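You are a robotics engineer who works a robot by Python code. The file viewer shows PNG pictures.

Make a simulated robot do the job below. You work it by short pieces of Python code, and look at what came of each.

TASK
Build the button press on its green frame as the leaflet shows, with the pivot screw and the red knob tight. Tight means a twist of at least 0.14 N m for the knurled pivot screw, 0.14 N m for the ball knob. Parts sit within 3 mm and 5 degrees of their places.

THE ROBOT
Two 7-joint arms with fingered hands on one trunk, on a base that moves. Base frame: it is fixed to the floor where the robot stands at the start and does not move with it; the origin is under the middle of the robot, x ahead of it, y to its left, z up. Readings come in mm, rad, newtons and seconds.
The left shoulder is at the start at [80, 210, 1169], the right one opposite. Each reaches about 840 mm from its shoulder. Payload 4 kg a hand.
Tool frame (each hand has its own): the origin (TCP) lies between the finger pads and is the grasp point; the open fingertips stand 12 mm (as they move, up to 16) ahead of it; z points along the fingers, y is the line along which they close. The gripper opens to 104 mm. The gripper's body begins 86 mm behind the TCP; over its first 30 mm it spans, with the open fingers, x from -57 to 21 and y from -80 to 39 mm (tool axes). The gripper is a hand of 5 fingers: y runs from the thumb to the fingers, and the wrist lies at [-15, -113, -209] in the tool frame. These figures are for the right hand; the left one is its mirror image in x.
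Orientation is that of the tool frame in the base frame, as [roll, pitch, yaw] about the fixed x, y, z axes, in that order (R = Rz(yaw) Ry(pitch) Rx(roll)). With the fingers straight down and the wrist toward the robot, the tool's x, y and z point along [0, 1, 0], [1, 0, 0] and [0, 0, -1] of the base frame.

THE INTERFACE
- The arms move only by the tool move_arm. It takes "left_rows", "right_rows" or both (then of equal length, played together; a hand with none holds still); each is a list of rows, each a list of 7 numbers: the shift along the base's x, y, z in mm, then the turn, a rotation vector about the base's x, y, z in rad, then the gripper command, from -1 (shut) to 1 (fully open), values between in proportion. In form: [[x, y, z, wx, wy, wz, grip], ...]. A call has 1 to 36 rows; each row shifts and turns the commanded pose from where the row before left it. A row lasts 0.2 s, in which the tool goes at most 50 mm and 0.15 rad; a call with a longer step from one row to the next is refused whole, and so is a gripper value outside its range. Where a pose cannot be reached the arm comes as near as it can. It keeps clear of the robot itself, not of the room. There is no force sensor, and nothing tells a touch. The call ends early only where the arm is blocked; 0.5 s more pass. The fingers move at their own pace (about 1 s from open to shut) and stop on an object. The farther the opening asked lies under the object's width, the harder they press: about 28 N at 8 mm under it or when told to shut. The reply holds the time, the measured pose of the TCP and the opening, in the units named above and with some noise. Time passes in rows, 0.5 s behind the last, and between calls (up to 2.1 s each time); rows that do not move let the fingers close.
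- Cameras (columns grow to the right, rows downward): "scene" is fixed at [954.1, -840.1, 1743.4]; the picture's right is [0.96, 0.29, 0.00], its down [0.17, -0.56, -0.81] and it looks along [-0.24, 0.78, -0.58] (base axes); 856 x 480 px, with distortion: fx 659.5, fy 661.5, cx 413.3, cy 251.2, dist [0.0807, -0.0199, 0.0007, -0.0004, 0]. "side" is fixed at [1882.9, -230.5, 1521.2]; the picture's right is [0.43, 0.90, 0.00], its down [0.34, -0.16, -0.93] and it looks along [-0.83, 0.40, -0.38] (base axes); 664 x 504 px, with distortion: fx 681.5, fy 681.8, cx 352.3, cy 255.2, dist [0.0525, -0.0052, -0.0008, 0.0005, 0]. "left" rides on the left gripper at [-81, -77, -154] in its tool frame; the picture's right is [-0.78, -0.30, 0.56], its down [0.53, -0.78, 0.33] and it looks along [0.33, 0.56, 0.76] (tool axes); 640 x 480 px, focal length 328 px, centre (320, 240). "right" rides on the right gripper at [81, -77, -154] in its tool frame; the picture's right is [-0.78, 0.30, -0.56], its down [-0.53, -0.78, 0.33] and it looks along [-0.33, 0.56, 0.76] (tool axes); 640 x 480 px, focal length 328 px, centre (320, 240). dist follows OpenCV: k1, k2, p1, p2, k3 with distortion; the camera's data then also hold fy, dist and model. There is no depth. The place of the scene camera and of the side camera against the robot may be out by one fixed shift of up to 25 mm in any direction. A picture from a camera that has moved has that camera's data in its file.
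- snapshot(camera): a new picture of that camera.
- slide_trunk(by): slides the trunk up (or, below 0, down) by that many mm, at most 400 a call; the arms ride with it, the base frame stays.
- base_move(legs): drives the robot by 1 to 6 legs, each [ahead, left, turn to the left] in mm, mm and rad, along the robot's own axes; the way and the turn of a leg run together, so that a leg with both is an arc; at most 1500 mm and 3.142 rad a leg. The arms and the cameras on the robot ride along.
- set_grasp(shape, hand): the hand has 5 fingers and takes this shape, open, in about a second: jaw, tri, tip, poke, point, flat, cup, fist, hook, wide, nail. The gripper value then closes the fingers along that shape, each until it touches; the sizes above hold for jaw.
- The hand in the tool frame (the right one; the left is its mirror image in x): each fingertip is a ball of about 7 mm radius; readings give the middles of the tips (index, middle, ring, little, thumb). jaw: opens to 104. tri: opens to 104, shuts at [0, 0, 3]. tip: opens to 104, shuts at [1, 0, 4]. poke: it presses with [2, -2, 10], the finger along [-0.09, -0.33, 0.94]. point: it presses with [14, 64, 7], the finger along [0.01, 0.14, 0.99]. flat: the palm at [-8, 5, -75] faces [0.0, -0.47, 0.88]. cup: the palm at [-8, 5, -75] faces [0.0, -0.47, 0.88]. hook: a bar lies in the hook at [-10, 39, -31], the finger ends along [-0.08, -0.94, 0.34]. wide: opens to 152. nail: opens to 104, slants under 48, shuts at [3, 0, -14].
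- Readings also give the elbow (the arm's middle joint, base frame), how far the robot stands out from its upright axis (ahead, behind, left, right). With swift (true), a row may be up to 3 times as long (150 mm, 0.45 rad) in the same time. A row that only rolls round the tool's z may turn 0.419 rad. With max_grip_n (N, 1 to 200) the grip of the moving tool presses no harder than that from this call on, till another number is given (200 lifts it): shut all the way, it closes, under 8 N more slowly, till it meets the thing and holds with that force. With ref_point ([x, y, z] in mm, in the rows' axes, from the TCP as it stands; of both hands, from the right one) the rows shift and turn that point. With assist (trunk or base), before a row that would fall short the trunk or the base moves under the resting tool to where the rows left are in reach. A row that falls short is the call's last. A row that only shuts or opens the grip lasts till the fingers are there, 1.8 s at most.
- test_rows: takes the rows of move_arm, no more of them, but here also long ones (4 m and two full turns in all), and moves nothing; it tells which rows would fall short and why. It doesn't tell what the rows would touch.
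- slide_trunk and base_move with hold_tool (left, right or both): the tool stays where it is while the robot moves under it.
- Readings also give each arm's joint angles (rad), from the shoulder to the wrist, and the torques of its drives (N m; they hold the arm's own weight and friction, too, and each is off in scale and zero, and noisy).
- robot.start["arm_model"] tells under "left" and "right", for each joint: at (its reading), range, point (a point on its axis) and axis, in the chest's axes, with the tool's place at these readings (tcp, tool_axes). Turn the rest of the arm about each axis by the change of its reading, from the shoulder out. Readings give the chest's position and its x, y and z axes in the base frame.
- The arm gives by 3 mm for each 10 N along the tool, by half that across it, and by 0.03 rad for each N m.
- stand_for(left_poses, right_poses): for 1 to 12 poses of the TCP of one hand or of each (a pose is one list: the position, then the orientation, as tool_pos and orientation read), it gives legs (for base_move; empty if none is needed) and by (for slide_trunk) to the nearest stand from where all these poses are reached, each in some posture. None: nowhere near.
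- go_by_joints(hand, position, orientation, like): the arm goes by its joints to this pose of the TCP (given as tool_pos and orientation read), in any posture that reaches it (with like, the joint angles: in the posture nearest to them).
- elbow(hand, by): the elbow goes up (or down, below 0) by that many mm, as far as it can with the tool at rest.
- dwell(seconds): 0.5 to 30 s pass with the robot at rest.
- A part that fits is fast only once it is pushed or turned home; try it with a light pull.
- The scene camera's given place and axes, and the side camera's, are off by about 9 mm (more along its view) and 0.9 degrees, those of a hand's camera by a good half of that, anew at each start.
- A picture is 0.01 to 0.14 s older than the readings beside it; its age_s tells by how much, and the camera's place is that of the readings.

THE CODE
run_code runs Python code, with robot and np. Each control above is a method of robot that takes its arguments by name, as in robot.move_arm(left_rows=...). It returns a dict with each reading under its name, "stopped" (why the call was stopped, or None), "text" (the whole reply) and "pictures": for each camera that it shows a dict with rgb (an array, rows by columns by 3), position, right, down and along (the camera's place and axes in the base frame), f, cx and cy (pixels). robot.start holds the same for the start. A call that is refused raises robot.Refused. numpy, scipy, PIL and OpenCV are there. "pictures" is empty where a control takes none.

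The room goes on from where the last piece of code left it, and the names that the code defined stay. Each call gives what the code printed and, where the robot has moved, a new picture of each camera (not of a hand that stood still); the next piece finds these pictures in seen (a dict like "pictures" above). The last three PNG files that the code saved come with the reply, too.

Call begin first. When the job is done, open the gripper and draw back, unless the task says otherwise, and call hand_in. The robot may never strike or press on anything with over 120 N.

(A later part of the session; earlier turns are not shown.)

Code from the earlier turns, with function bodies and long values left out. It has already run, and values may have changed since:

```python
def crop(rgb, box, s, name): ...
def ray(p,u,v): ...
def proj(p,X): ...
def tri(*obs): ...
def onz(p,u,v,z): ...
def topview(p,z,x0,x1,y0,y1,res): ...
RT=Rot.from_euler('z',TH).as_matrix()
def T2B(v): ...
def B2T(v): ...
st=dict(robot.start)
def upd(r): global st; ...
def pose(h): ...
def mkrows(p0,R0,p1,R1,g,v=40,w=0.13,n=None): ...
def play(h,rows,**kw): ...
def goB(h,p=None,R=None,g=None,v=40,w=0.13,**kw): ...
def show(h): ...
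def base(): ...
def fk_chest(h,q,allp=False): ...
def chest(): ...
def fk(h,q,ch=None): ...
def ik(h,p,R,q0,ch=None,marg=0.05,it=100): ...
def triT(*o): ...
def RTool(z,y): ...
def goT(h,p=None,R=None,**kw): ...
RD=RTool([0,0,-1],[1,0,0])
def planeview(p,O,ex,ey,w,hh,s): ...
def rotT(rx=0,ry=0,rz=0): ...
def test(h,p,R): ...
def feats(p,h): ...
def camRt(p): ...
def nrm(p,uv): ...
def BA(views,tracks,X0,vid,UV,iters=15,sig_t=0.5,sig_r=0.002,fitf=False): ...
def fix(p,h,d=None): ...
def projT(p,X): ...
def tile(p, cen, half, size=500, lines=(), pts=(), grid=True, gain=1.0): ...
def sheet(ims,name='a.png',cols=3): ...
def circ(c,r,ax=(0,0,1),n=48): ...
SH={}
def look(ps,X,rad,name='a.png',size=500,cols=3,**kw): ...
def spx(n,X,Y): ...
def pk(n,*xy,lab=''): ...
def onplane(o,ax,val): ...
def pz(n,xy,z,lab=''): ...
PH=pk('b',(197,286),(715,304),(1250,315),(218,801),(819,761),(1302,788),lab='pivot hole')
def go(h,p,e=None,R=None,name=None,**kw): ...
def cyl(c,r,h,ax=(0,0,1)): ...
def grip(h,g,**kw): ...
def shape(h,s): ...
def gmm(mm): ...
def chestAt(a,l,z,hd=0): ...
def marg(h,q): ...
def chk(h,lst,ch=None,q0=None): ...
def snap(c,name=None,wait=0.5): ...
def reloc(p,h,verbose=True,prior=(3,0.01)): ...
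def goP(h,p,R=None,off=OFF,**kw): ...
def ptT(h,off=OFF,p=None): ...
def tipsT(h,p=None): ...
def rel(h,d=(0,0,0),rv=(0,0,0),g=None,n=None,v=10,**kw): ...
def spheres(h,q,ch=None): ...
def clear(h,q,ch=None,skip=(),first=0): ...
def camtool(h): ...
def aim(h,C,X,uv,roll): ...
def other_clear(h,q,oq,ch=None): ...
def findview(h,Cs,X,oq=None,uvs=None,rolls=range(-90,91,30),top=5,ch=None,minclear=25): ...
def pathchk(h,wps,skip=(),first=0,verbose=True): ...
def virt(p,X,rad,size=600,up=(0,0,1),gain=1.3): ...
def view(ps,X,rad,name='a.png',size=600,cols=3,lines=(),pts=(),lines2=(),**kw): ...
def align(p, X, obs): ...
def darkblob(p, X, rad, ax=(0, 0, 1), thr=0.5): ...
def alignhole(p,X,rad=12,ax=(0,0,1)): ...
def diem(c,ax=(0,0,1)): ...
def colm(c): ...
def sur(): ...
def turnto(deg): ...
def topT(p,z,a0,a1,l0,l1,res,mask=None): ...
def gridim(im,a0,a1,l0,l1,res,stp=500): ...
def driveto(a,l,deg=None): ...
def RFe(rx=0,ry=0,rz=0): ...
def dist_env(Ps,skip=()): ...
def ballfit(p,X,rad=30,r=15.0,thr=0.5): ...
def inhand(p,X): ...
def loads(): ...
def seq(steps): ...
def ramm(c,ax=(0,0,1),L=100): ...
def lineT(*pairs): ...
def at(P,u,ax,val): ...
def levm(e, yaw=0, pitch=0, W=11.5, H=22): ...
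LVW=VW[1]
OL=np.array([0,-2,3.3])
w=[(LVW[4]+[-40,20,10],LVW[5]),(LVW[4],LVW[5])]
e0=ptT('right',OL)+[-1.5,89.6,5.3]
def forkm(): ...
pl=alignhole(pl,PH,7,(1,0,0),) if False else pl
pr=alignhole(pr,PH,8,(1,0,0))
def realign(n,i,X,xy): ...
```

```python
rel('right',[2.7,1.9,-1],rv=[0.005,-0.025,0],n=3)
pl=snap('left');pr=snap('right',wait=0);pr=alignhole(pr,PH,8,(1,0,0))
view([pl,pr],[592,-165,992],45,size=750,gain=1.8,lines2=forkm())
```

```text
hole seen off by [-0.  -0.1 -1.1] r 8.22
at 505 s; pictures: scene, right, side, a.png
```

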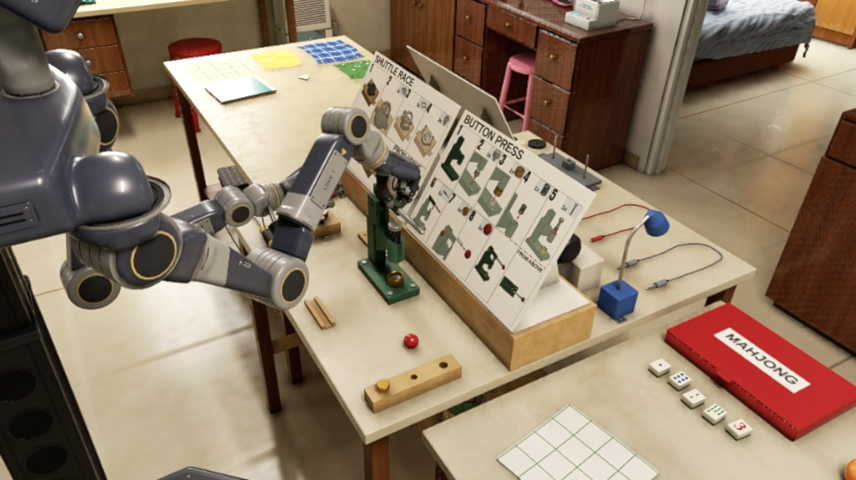

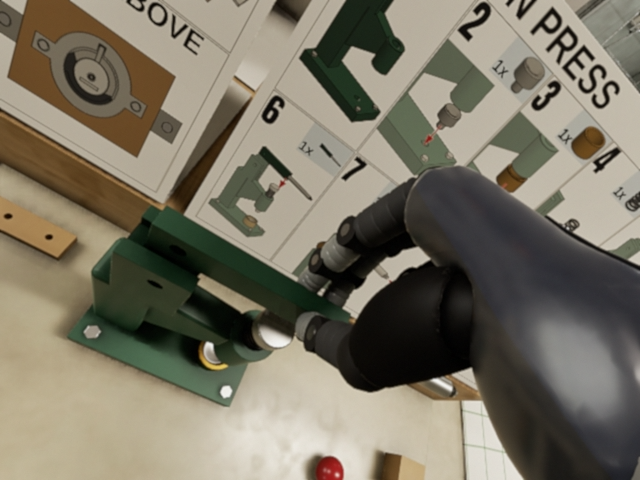

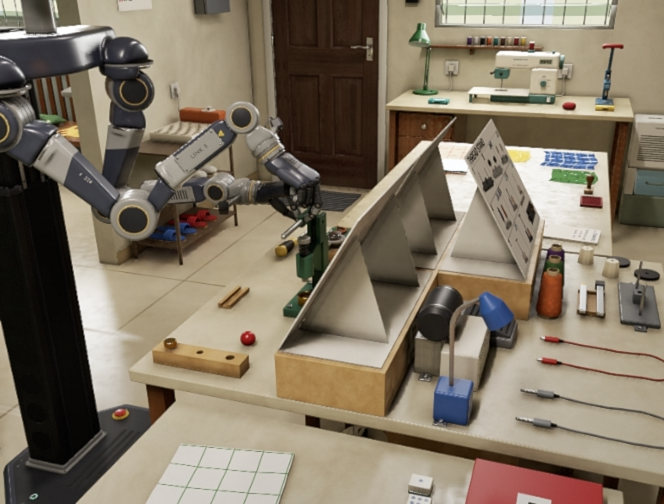

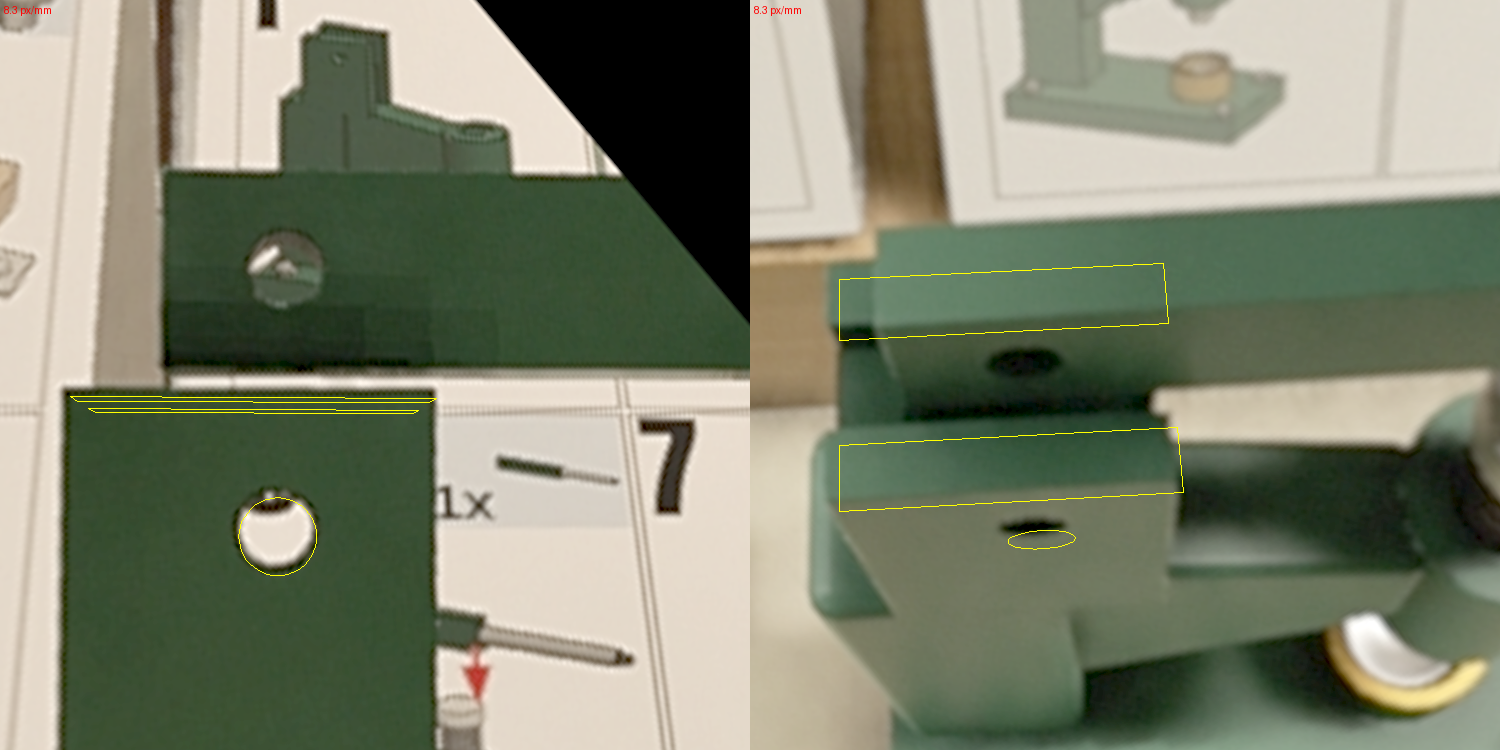

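```python
realign('a',0,PH,(275,529));realign('a',1,PH,(1033,527))
pk('a',(164,171),(884,323),lab='near left top');pk('a',(285,268),(1023,362),lab='hole')
pk('a',(65,389),(829,498),lab='fork nl');pk('a',(435,391),(1173,481),lab='fork nr')
print(onplane(spx('a',878,232),2,1014.3))
for nm,(l_,r_) in dict(top=(((164,171),(620,177)),((884,323),(1499,288))),bot=(((170,365),(745,370)),((1160,389),(1480,370)))).items():
    P_,u_=lineT([spx('a',*x) for x in l_],[spx('a',*x) for x in r_]);u_*=np.sign(u_[1]);print(nm,u_.round(4),at(P_,u_,1,-145),at(P_,u_,1,-230))
```

```text
near left top [ 589.  -140.2 1014.9] err 1.2
hole [ 588.2 -154.3 1003.4] err 0.9
fork nl [ 578.6 -130.   988.3] err 0.0
fork nr [ 577.8 -170.9  988.2] err 1.7
[ 600.  -139.8 1014.3]
top [0.0059 1.     0.0016] [ 589.  -145.  1014.9] [ 588.5 -230.  1014.8]
bot [0.0043 1.     0.0035] [ 588.4 -145.   991.8] [ 588.1 -230.   991.5]
at 505 s; pictures: none, as the robot has not moved
```

```python
rel('right',[-1.1,-0.3,-2],v=1)
rel('right',[0,0,-5],v=1);a=snap('left');a2=snap('right',wait=0)
rel('right',[0,0,-7],v=1.5);b=snap('left');b2=snap('right',wait=0);loads()
view([a,a2,b,b2],[592,-175,985],50,size=650,cols=2,gain=1.8)
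```

```text
gaps 14.8 4.4
at 509 s; pictures: scene, right, side, a.png
```

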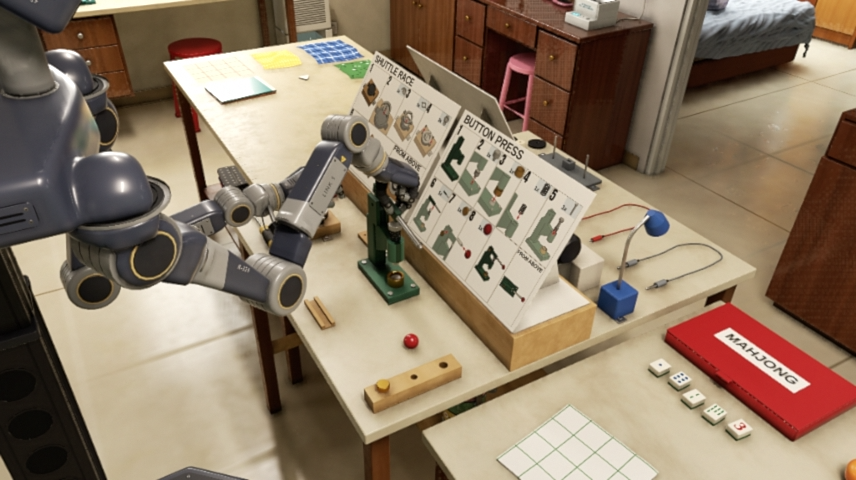

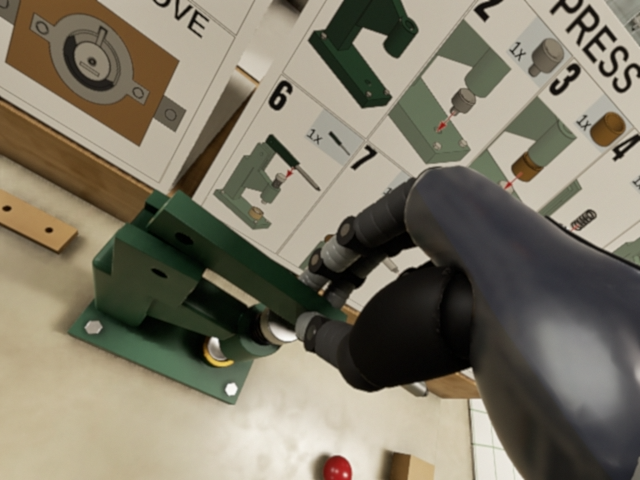

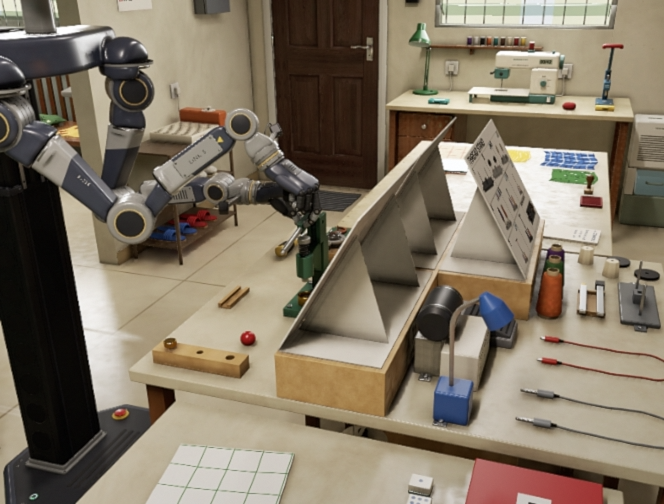

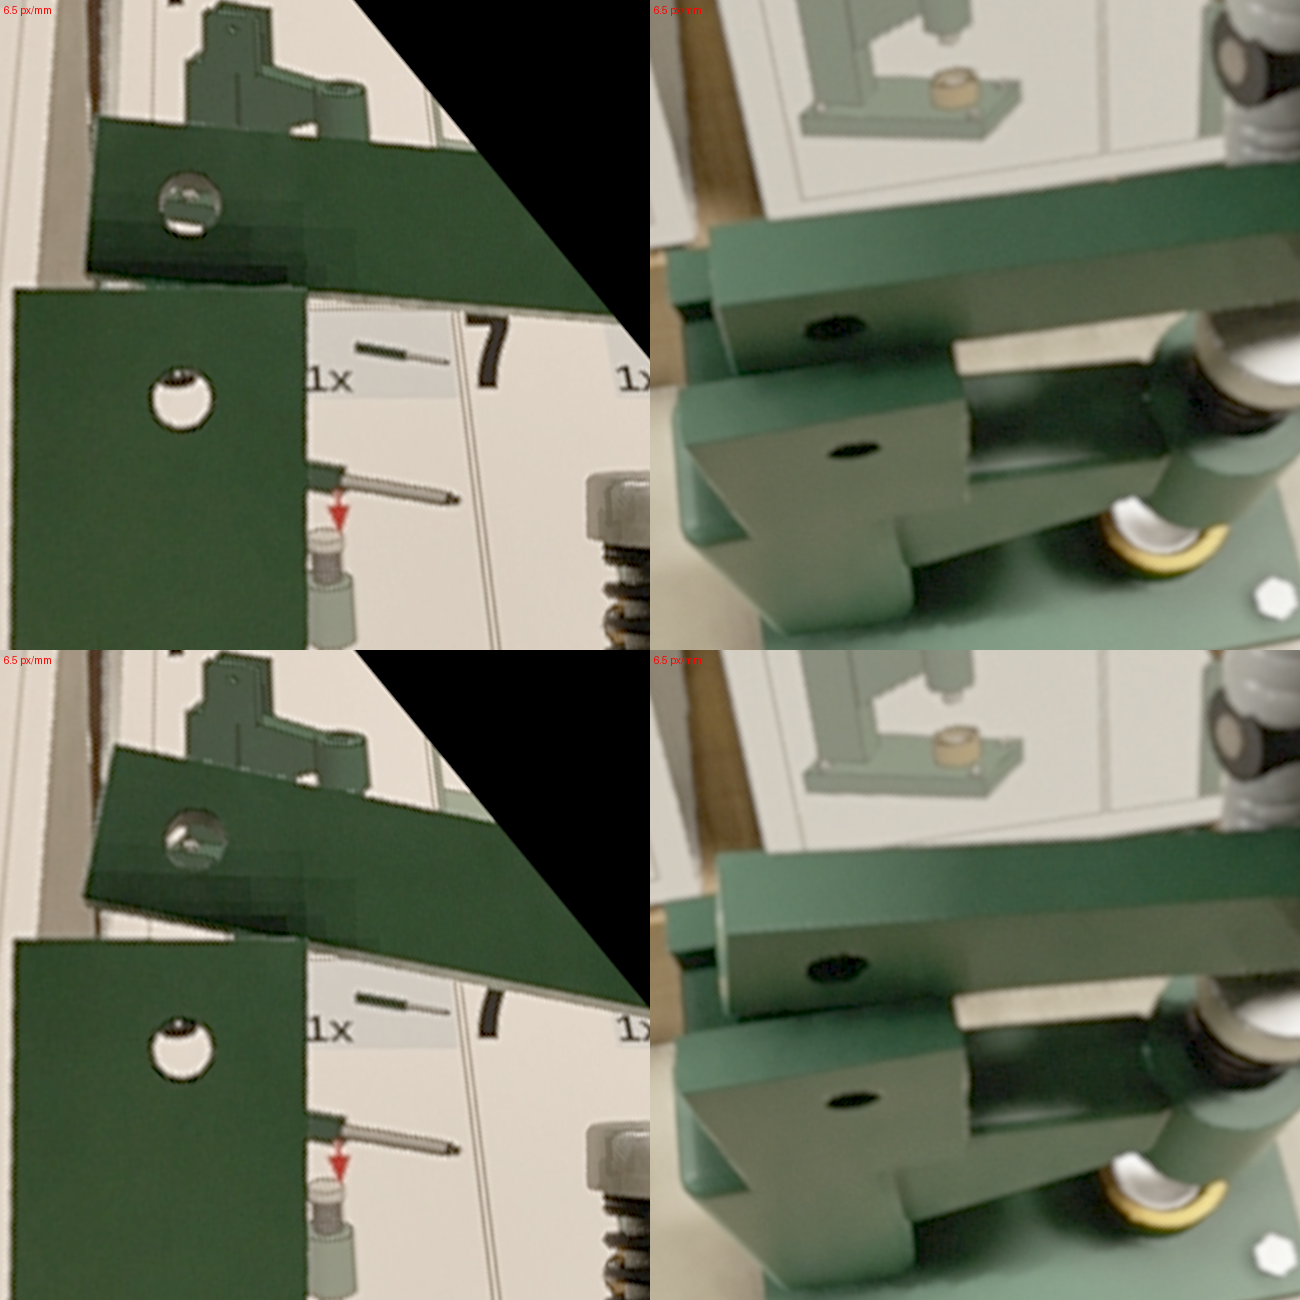

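```python
rel('right',[0,0,10],v=3);rel('right',[0,-1,10],rv=[-0.195,0,0],n=8);loads()
a=snap('left');a2=snap('right',wait=0);show('right')
view([a,a2],[592,-185,995],55,size=650,gain=1.8)
VW=findview('left',[(595,20,1010),(595,40,1030),(595,0,1040),(595,60,1000)],[593.3,-140,992],st['right_joint angles'],uvs=[(470,200),(540,300),(560,150),(540,400),(420,120)],rolls=range(-180,180,20),minclear=25,top=8)
```

```text
gaps 14.8 4.7
right T pos [ 595.2 -230.3 1020.9] z [ 0.023 -0.139 -0.99 ] y [1.    0.    0.023] gap 4.7 q [-0.454, 0.984, -0.178, 1.185, -0.307, -1.642, 0.445]
78 (595, 0, 1040) (540, 400) -160 tcp [ 516. -119.  913.] q [ 0.78  0.83 -1.03  1.31  1.25 -1.57  1.87] clear 45.9 col other 106
76 (595, 40, 1030) (540, 300) -140 tcp [508. -97. 930.] q [ 0.6   0.68 -0.46  1.11  1.19 -1.79  1.33] clear 51.8 col other 144
75 (595, 20, 1010) (540, 400) -180 tcp [ 493. -127.  943.] q [ 0.77  0.89 -1.03  1.18  1.57 -1.72  2.06] clear 56.7 col other 114
74 (595, 60, 1000) (540, 400) -180 tcp [493. -92. 944.] q [ 0.83  0.91 -1.03  1.09  1.64 -1.76  1.94] clear 65.5 col other 144
74 (595, 0, 1040) (540, 300) -140 tcp [ 508. -124.  924.] q [ 0.53  0.65 -0.46  1.21  1.07 -1.78  1.43] clear 47.0 col other 124
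72 (595, 60, 1000) (420, 120) -140 tcp [ 491.  -96. 1036.] q [ 0.8   0.81 -0.97  0.86 -0.9   1.79 -1.74] clear 68.0 col other 87
72 (595, 20, 1010) (540, 300) -140 tcp [ 508. -126.  923.] q [ 0.57  0.64 -0.47  1.08  1.27 -1.73  1.32] clear 43.4 col other 127
72 (595, 40, 1030) (540, 400) -160 tcp [516. -94. 919.] q [ 0.52  0.65 -0.36  1.23  0.95 -1.84  1.63] clear 48.7 col other 144
at 513 s; pictures: scene, right, side, a.png
```

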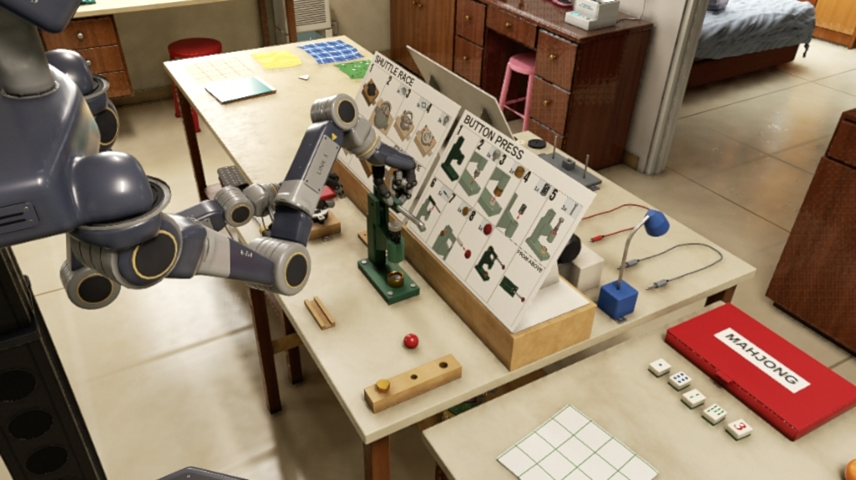

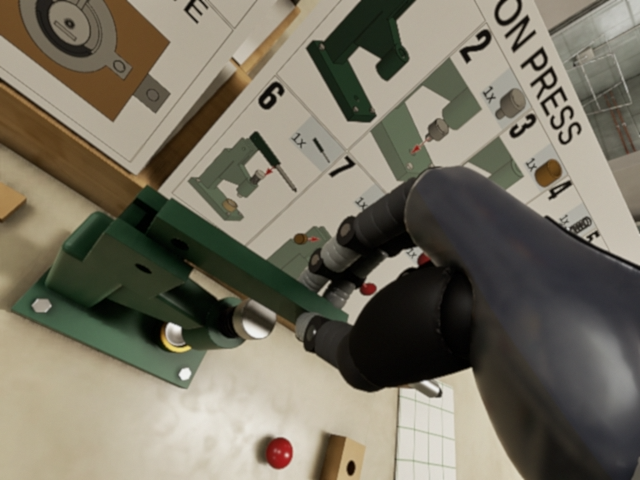

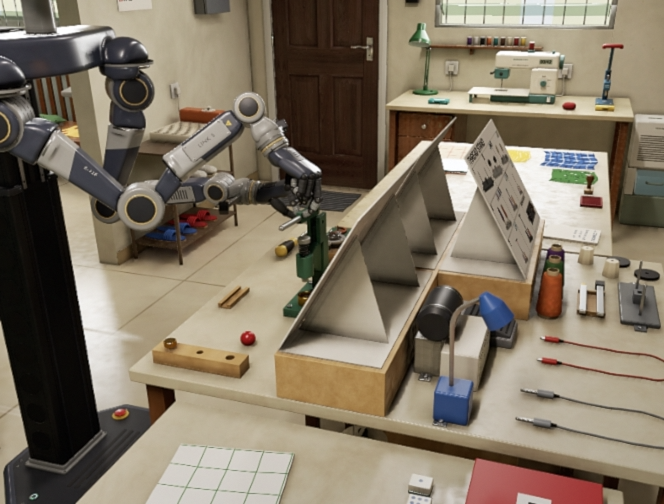

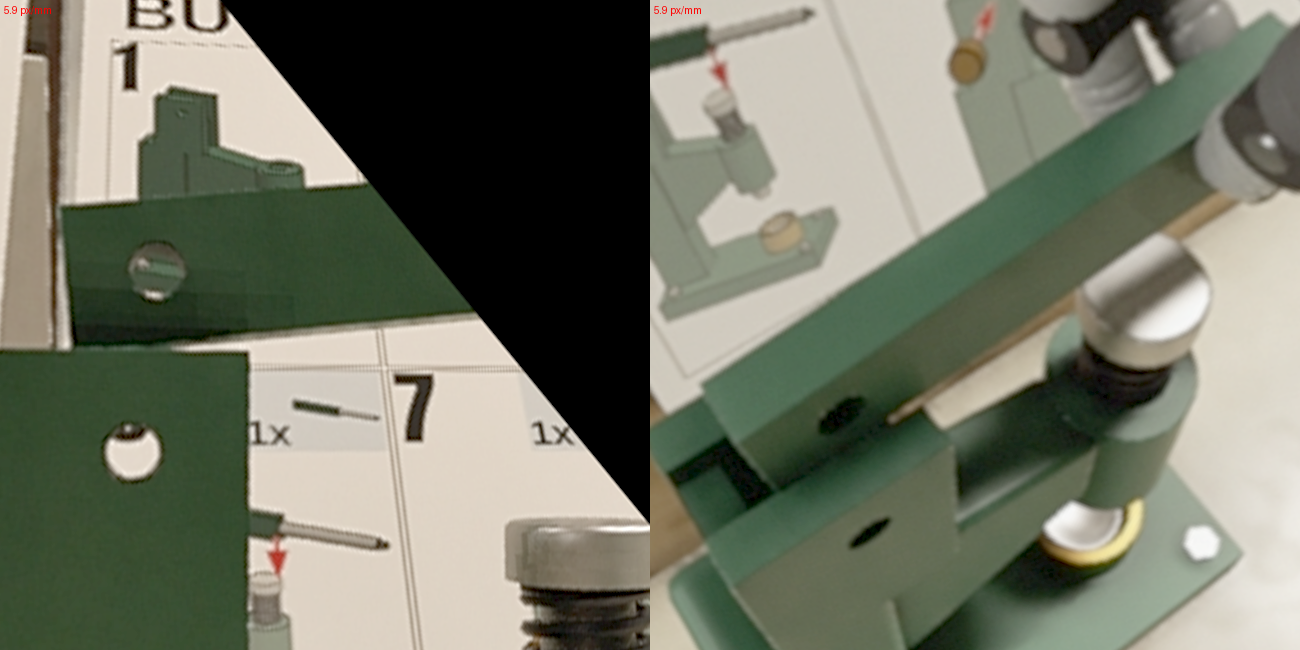

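```python
rel('right',[0,1,0],rv=[0.09,0,0],n=4)
a=snap('left')
LVS=VW[2];o=LVS
w=[([470,-60,980],rotT(-20,0,-20)@RD),([470,-100,950],o[5]),(o[4],o[5])];c=pathchk('left',w)
print(o[5].T@RT,B2T(o[5][:,2]).round(2),B2T(o[5][:,1]).round(2))
view([a],[592,-185,995],55,size=650,gain=1.8)
```

```text
path [470 -60 980] clear (58.5, 'col') other 98 ik 0.0 [ 0.63  0.54 -0.4   1.79  0.81 -1.74 -0.1 ]
path [ 470 -100  950] clear (68.1, 'col') other 39 ik 0.0 [ 0.69  0.71 -0.62  1.26  1.28 -1.99  2.03]
path [ 493. -127.  943.] clear (56.7, 'col') other 115 ik 0.0 [ 0.6   0.75 -0.62  1.18  1.28 -1.91  2.03]
[[-0.94395205 -0.07645173  0.32110693]
 [-0.328528    0.12329887 -0.93641163]
 [ 0.03199817 -0.9894203  -0.14150476]] [ 0.03 -0.99 -0.14] [-0.33  0.12 -0.94]
at 515 s; pictures: scene, right, side, a.png
```

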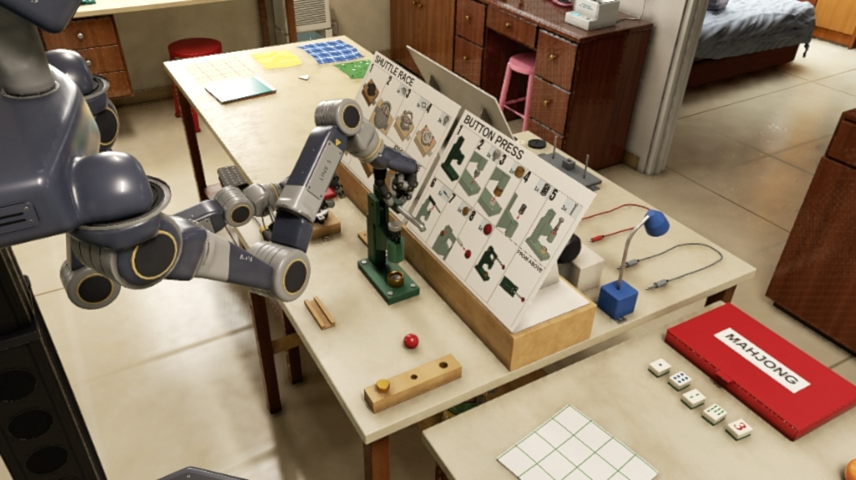

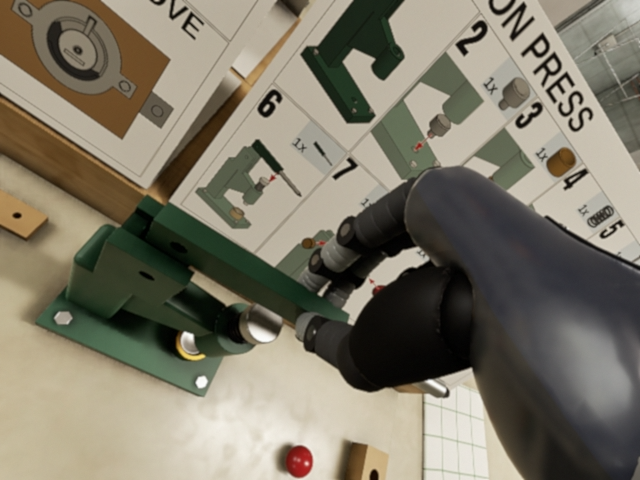

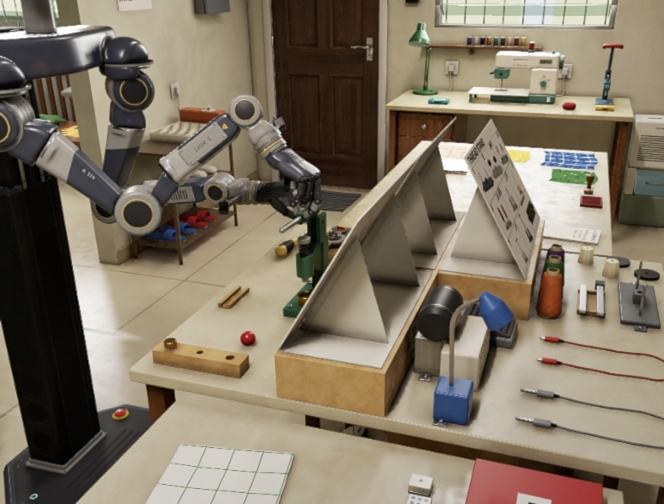

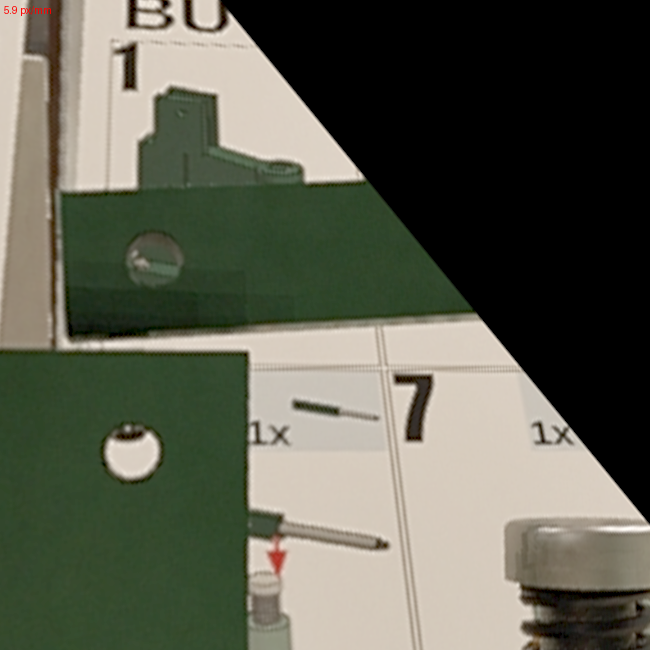

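```python
rel('right',[0,0,0],rv=[0.05,0,0],n=3);show('right')
a=snap('left')
w=[([480,10,980],rotT(-20,0,-20)@RD),([480,-20,950],o[5]),(o[4],o[5])];c=pathchk('left',w)
if min(x[0] for x in c)>25 and min(x[1] for x in c)>60:
    for p,R in w:
        r=goT('left',p,R,v=25,w=0.11)
        if r.get('stopped'):break
pl=snap('left','s2');show('left');print(B2T(pl['position']))
view([a,pl],[593,-150,995],35,size=700,gain=1.8)
```

```text
right T pos [ 596.5 -230.6 1020. ] z [ 0.024 -0.005 -1.   ] y [1.    0.    0.024] gap 4.7 q [-0.433, 0.944, -0.117, 1.257, -0.232, -1.606, 0.454]
path [480  10 980] clear (63.0, 'col') other 138 ik 0.0 [ 0.69  0.62 -0.28  1.63  0.86 -1.8  -0.27]
path [480 -20 950] clear (71.1, 'shuttle') other 115 ik 0.0 [ 0.85  0.88 -0.78  1.05  1.41 -1.99  1.85]
path [ 493. -127.  943.] clear (56.7, 'col') other 116 ik 0.0 [ 0.68  0.8  -0.8   1.18  1.4  -1.83  2.05]
left T pos [ 494.1 -129.8  941.8] z [ 0.031 -0.99  -0.141] y [-0.325  0.124 -0.938] gap 14.8 q [0.789, 0.892, -1.059, 1.201, 1.587, -1.702, 2.066]
[ 593.66994892   19.25064795 1007.67147185]
at 526 s; pictures: scene, left, side, a.png
```

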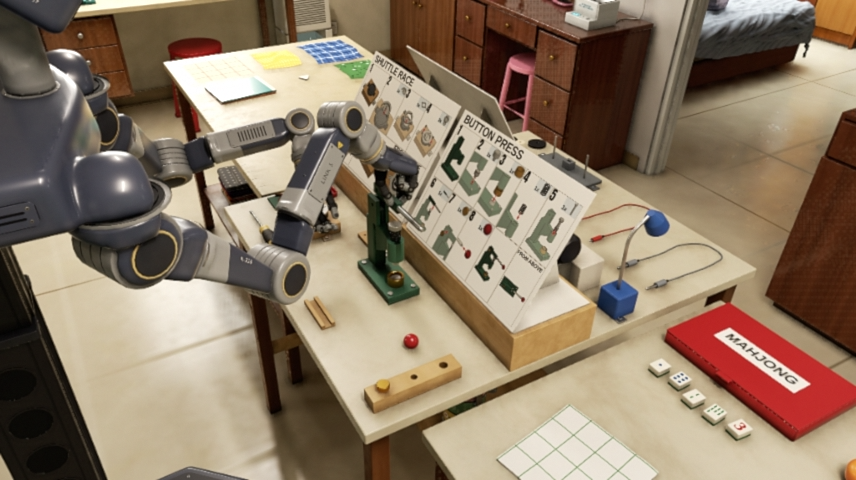

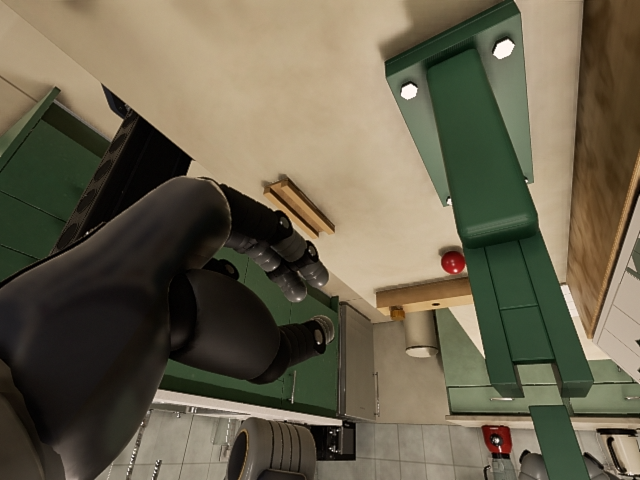

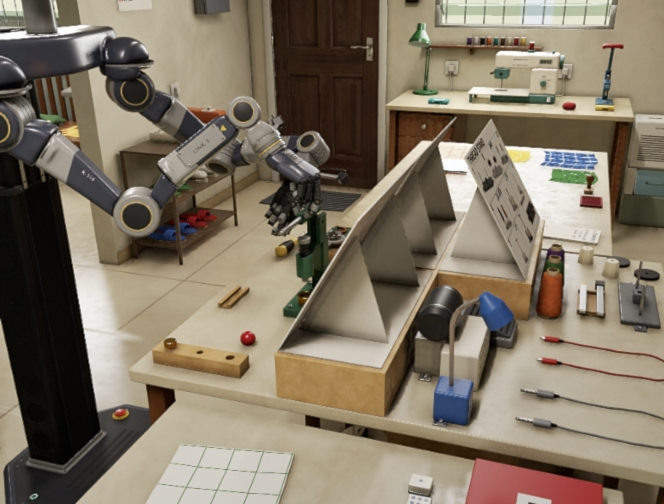

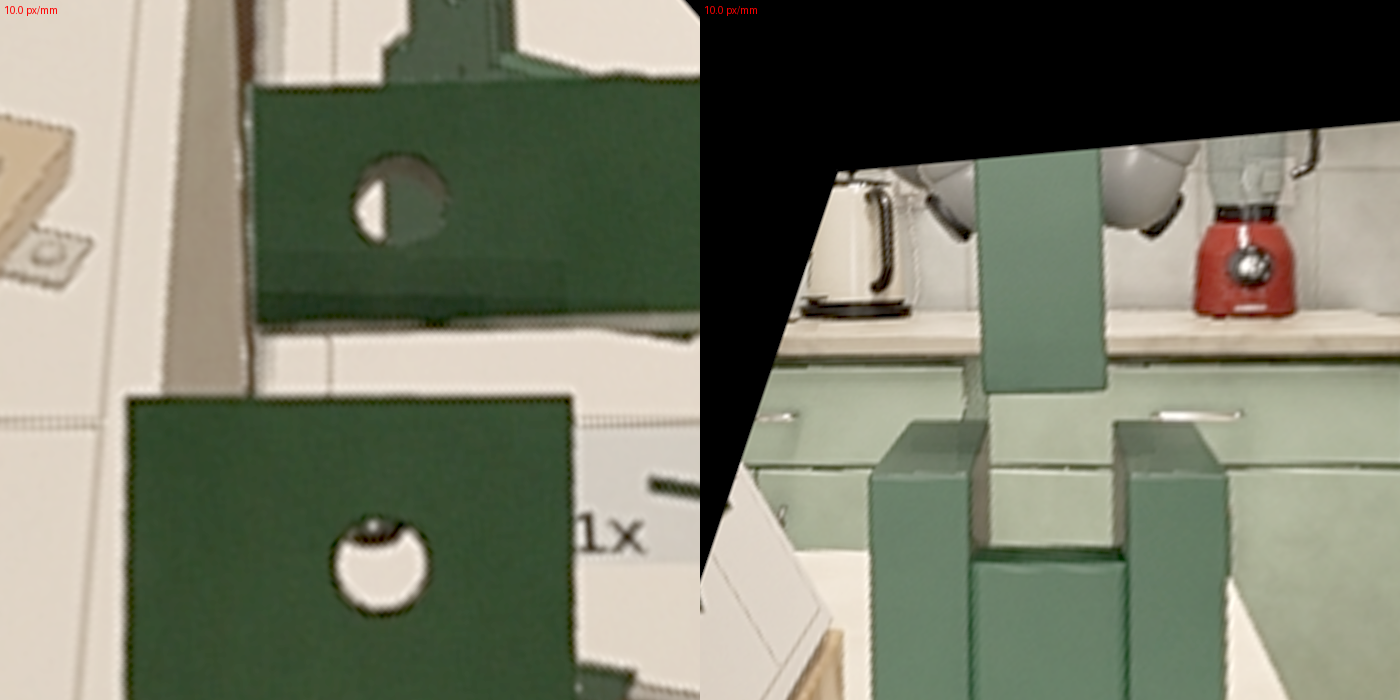

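```python
rel('right',[-0.9,0.5,-3],rv=[0.02,-0.025,0],n=3);a=snap('left')
rel('right',[0,0,-3],v=1);b=snap('left');b2=snap('right',wait=0);show('right')
view([a,b],[593.7,-150,990],25,size=650,gain=1.6)
view([b2],[592,-175,985],50,'b.png',size=650,gain=1.8)
```

```text
right T pos [ 594.9 -229.2 1014.5] z [ 0.048  0.017 -0.999] y [ 0.999 -0.003  0.048] gap 4.5 q [-0.433, 0.904, -0.115, 1.295, -0.232, -1.574, 0.468]
at 529 s; pictures: scene, right, side, a.png, b.png
```

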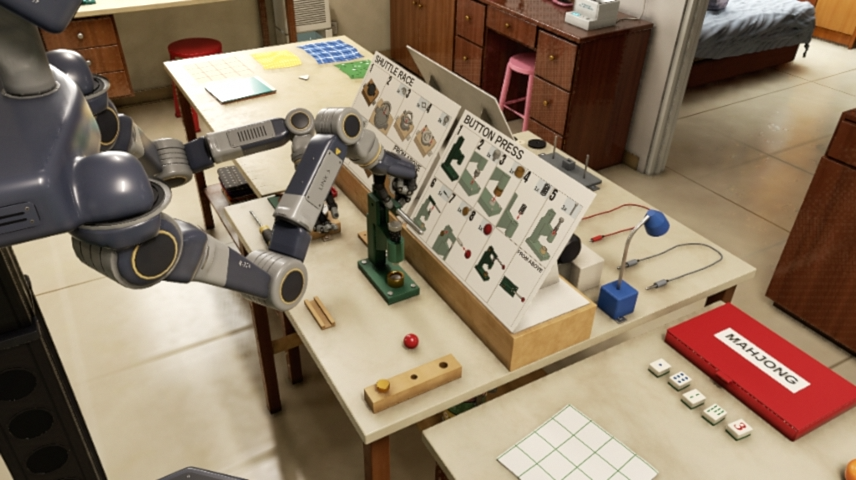

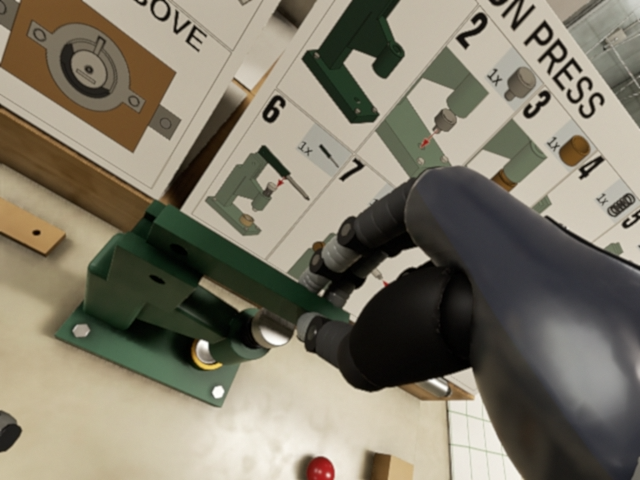

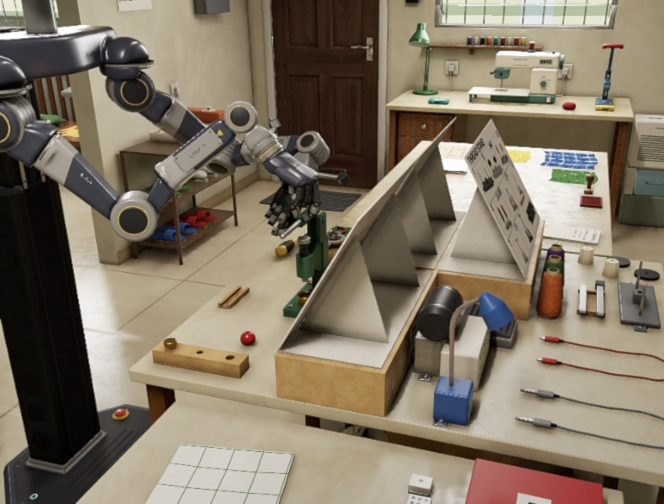

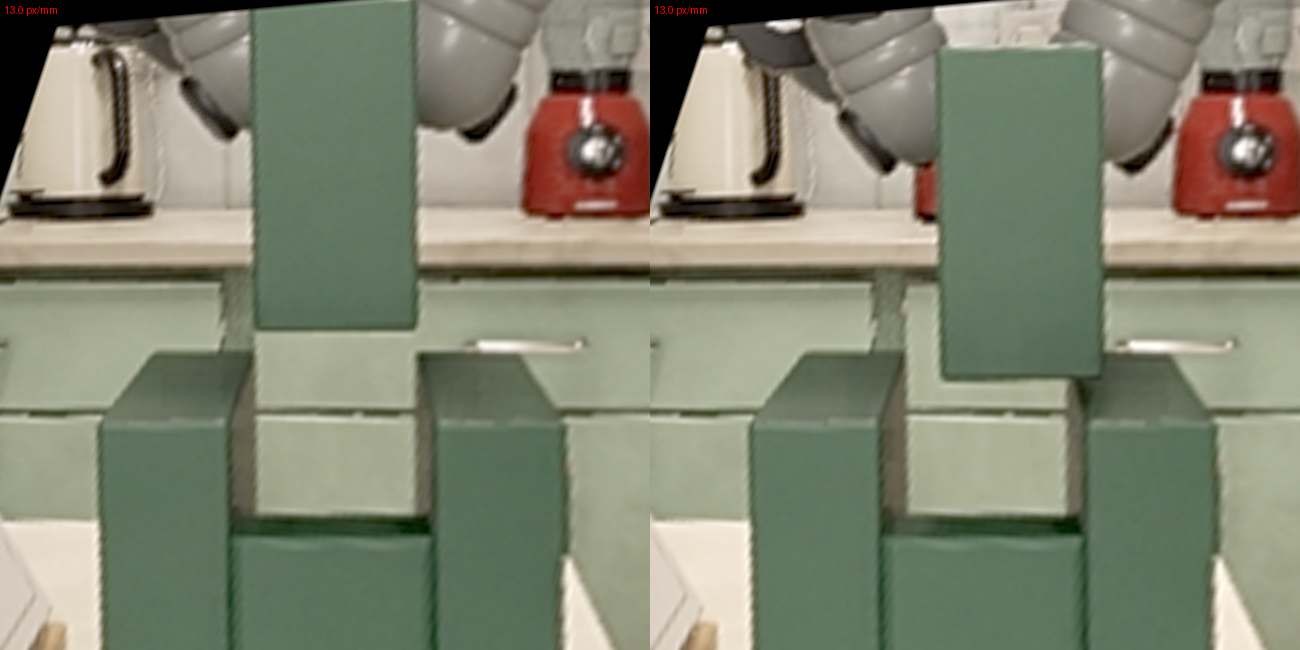

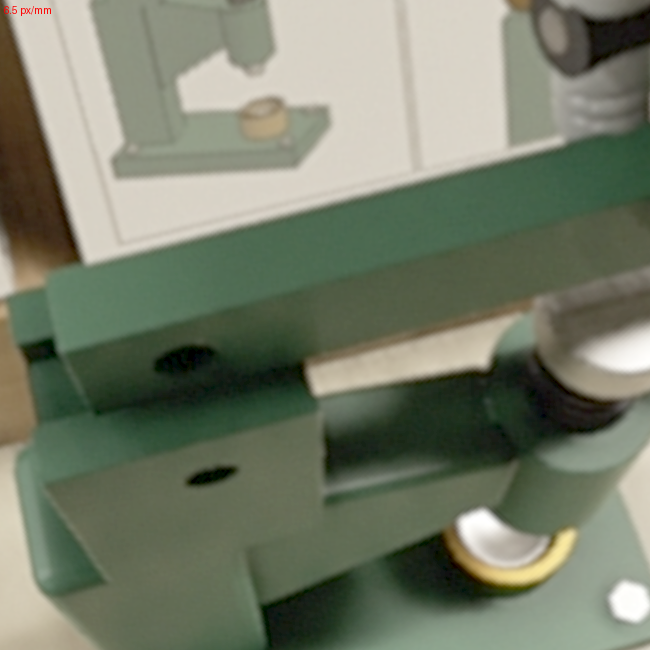

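```python
rel('right',[2.3,0,-0.3],v=1);a=snap('left')
view([a],[593.7,-150,990],25,size=650,gain=1.6)
```

```text
at 531 s; pictures: scene, side, a.png
```

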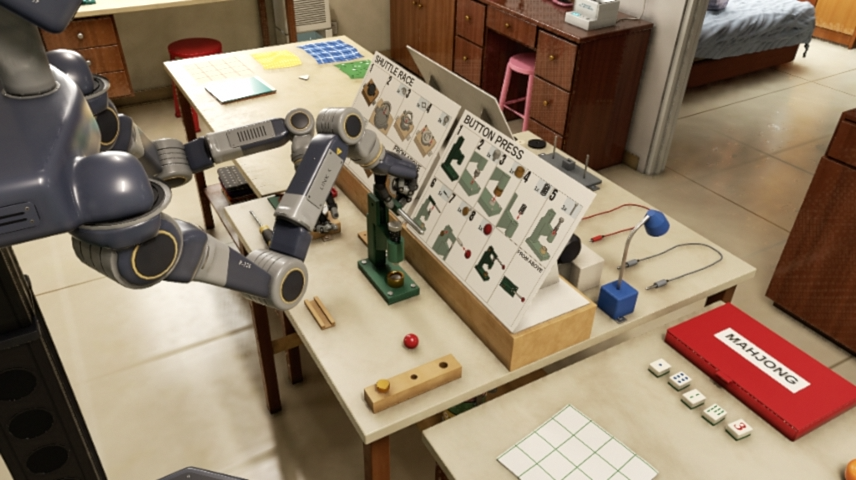

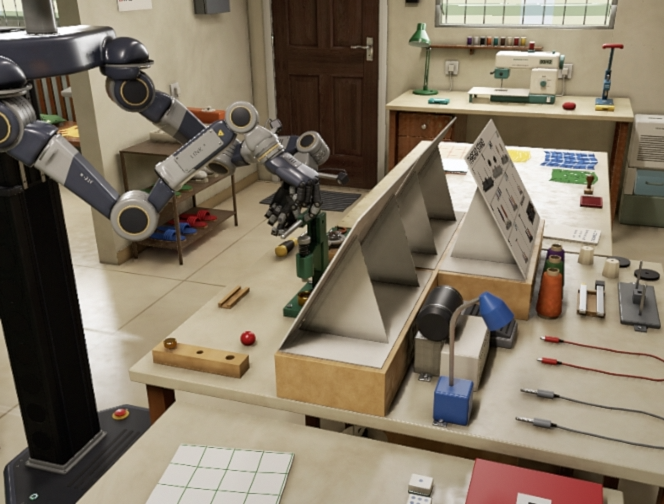

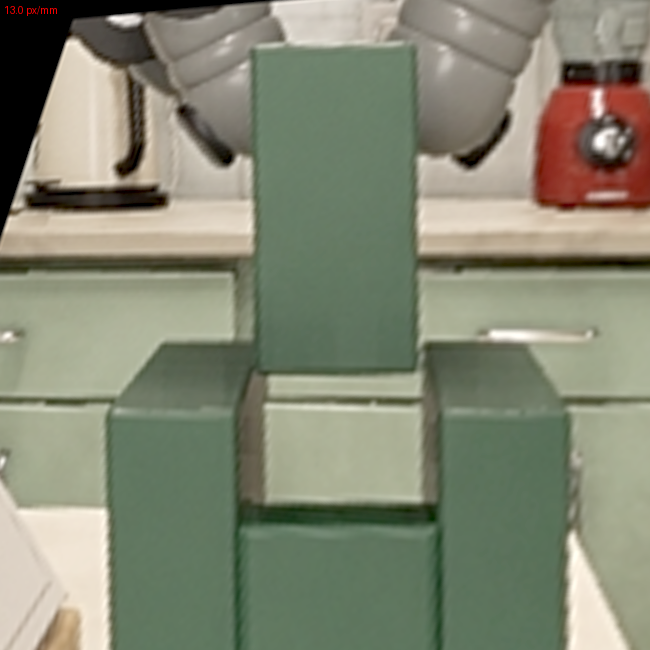

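```python
ps=[]
for d in ([0.3,0,-1.5],[0.2,0,-1.5],[0,0,-1.5]):
    rel('right',d,v=0.8);ps.append(snap('left'))
view(ps,[593.7,-150,990],25,size=520,gain=1.6)
```

```text
at 534 s; pictures: scene, right, side, a.png
```

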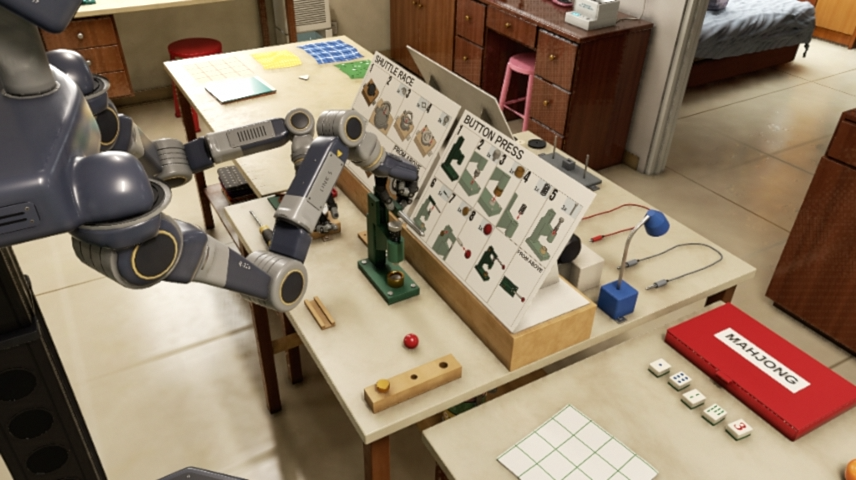

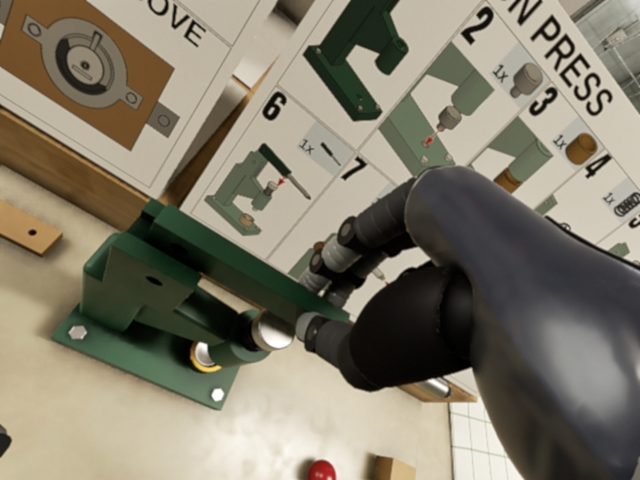

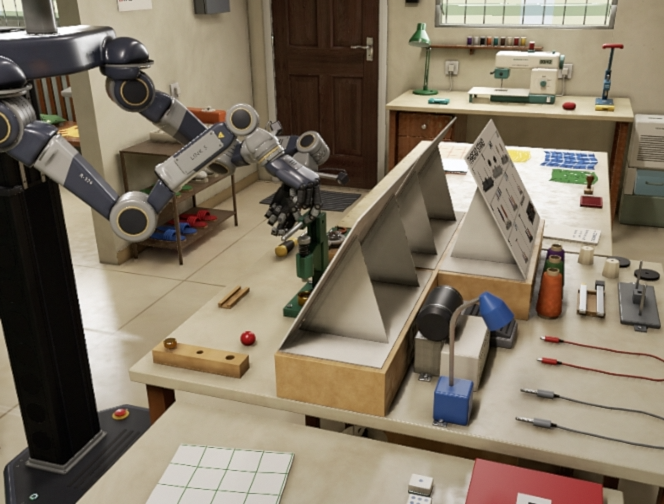

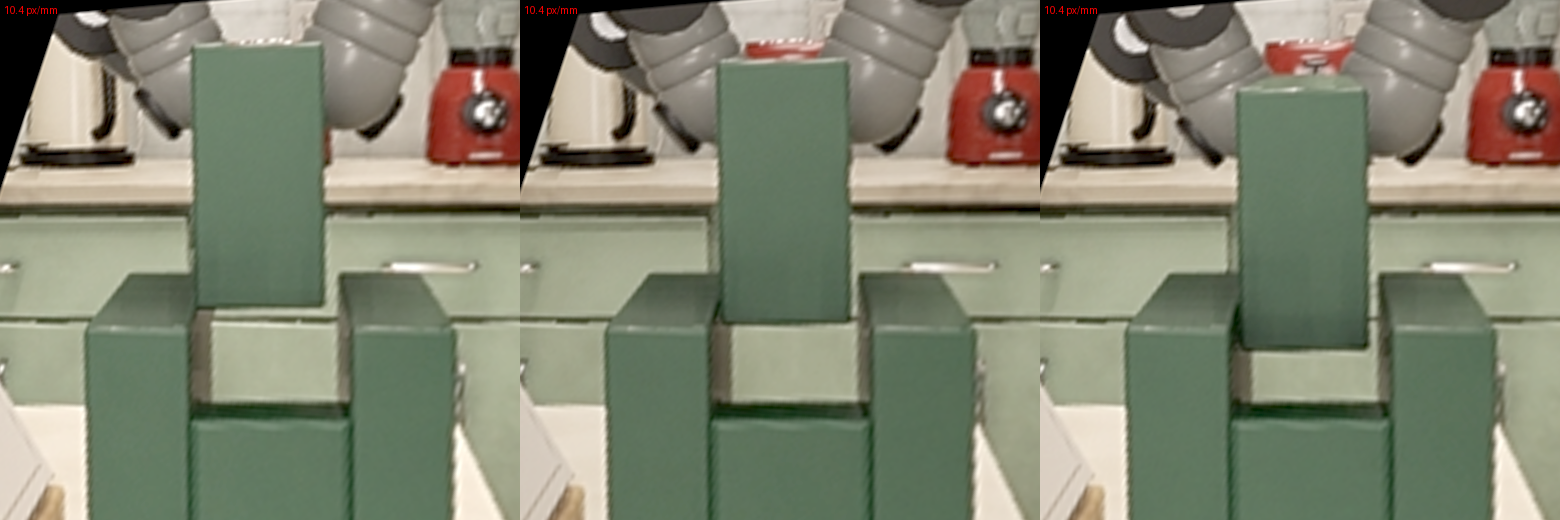

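```python
show('right'); show('left')
import inspect
p=snap('left')
view([p],[593.7,-150,990],25,'v.png')
```

```text
right T pos [ 596.9 -229.7 1010. ] z [ 0.048  0.017 -0.999] y [ 0.999 -0.003  0.048] gap 4.5 q [-0.429, 0.899, -0.115, 1.283, -0.23, -1.557, 0.468]
left T pos [ 493.6 -130.1  941.9] z [ 0.031 -0.99  -0.141] y [-0.325  0.124 -0.938] gap 14.8 q [0.791, 0.89, -1.059, 1.204, 1.587, -1.702, 2.068]
at 535 s; pictures: scene, side, v.png
```

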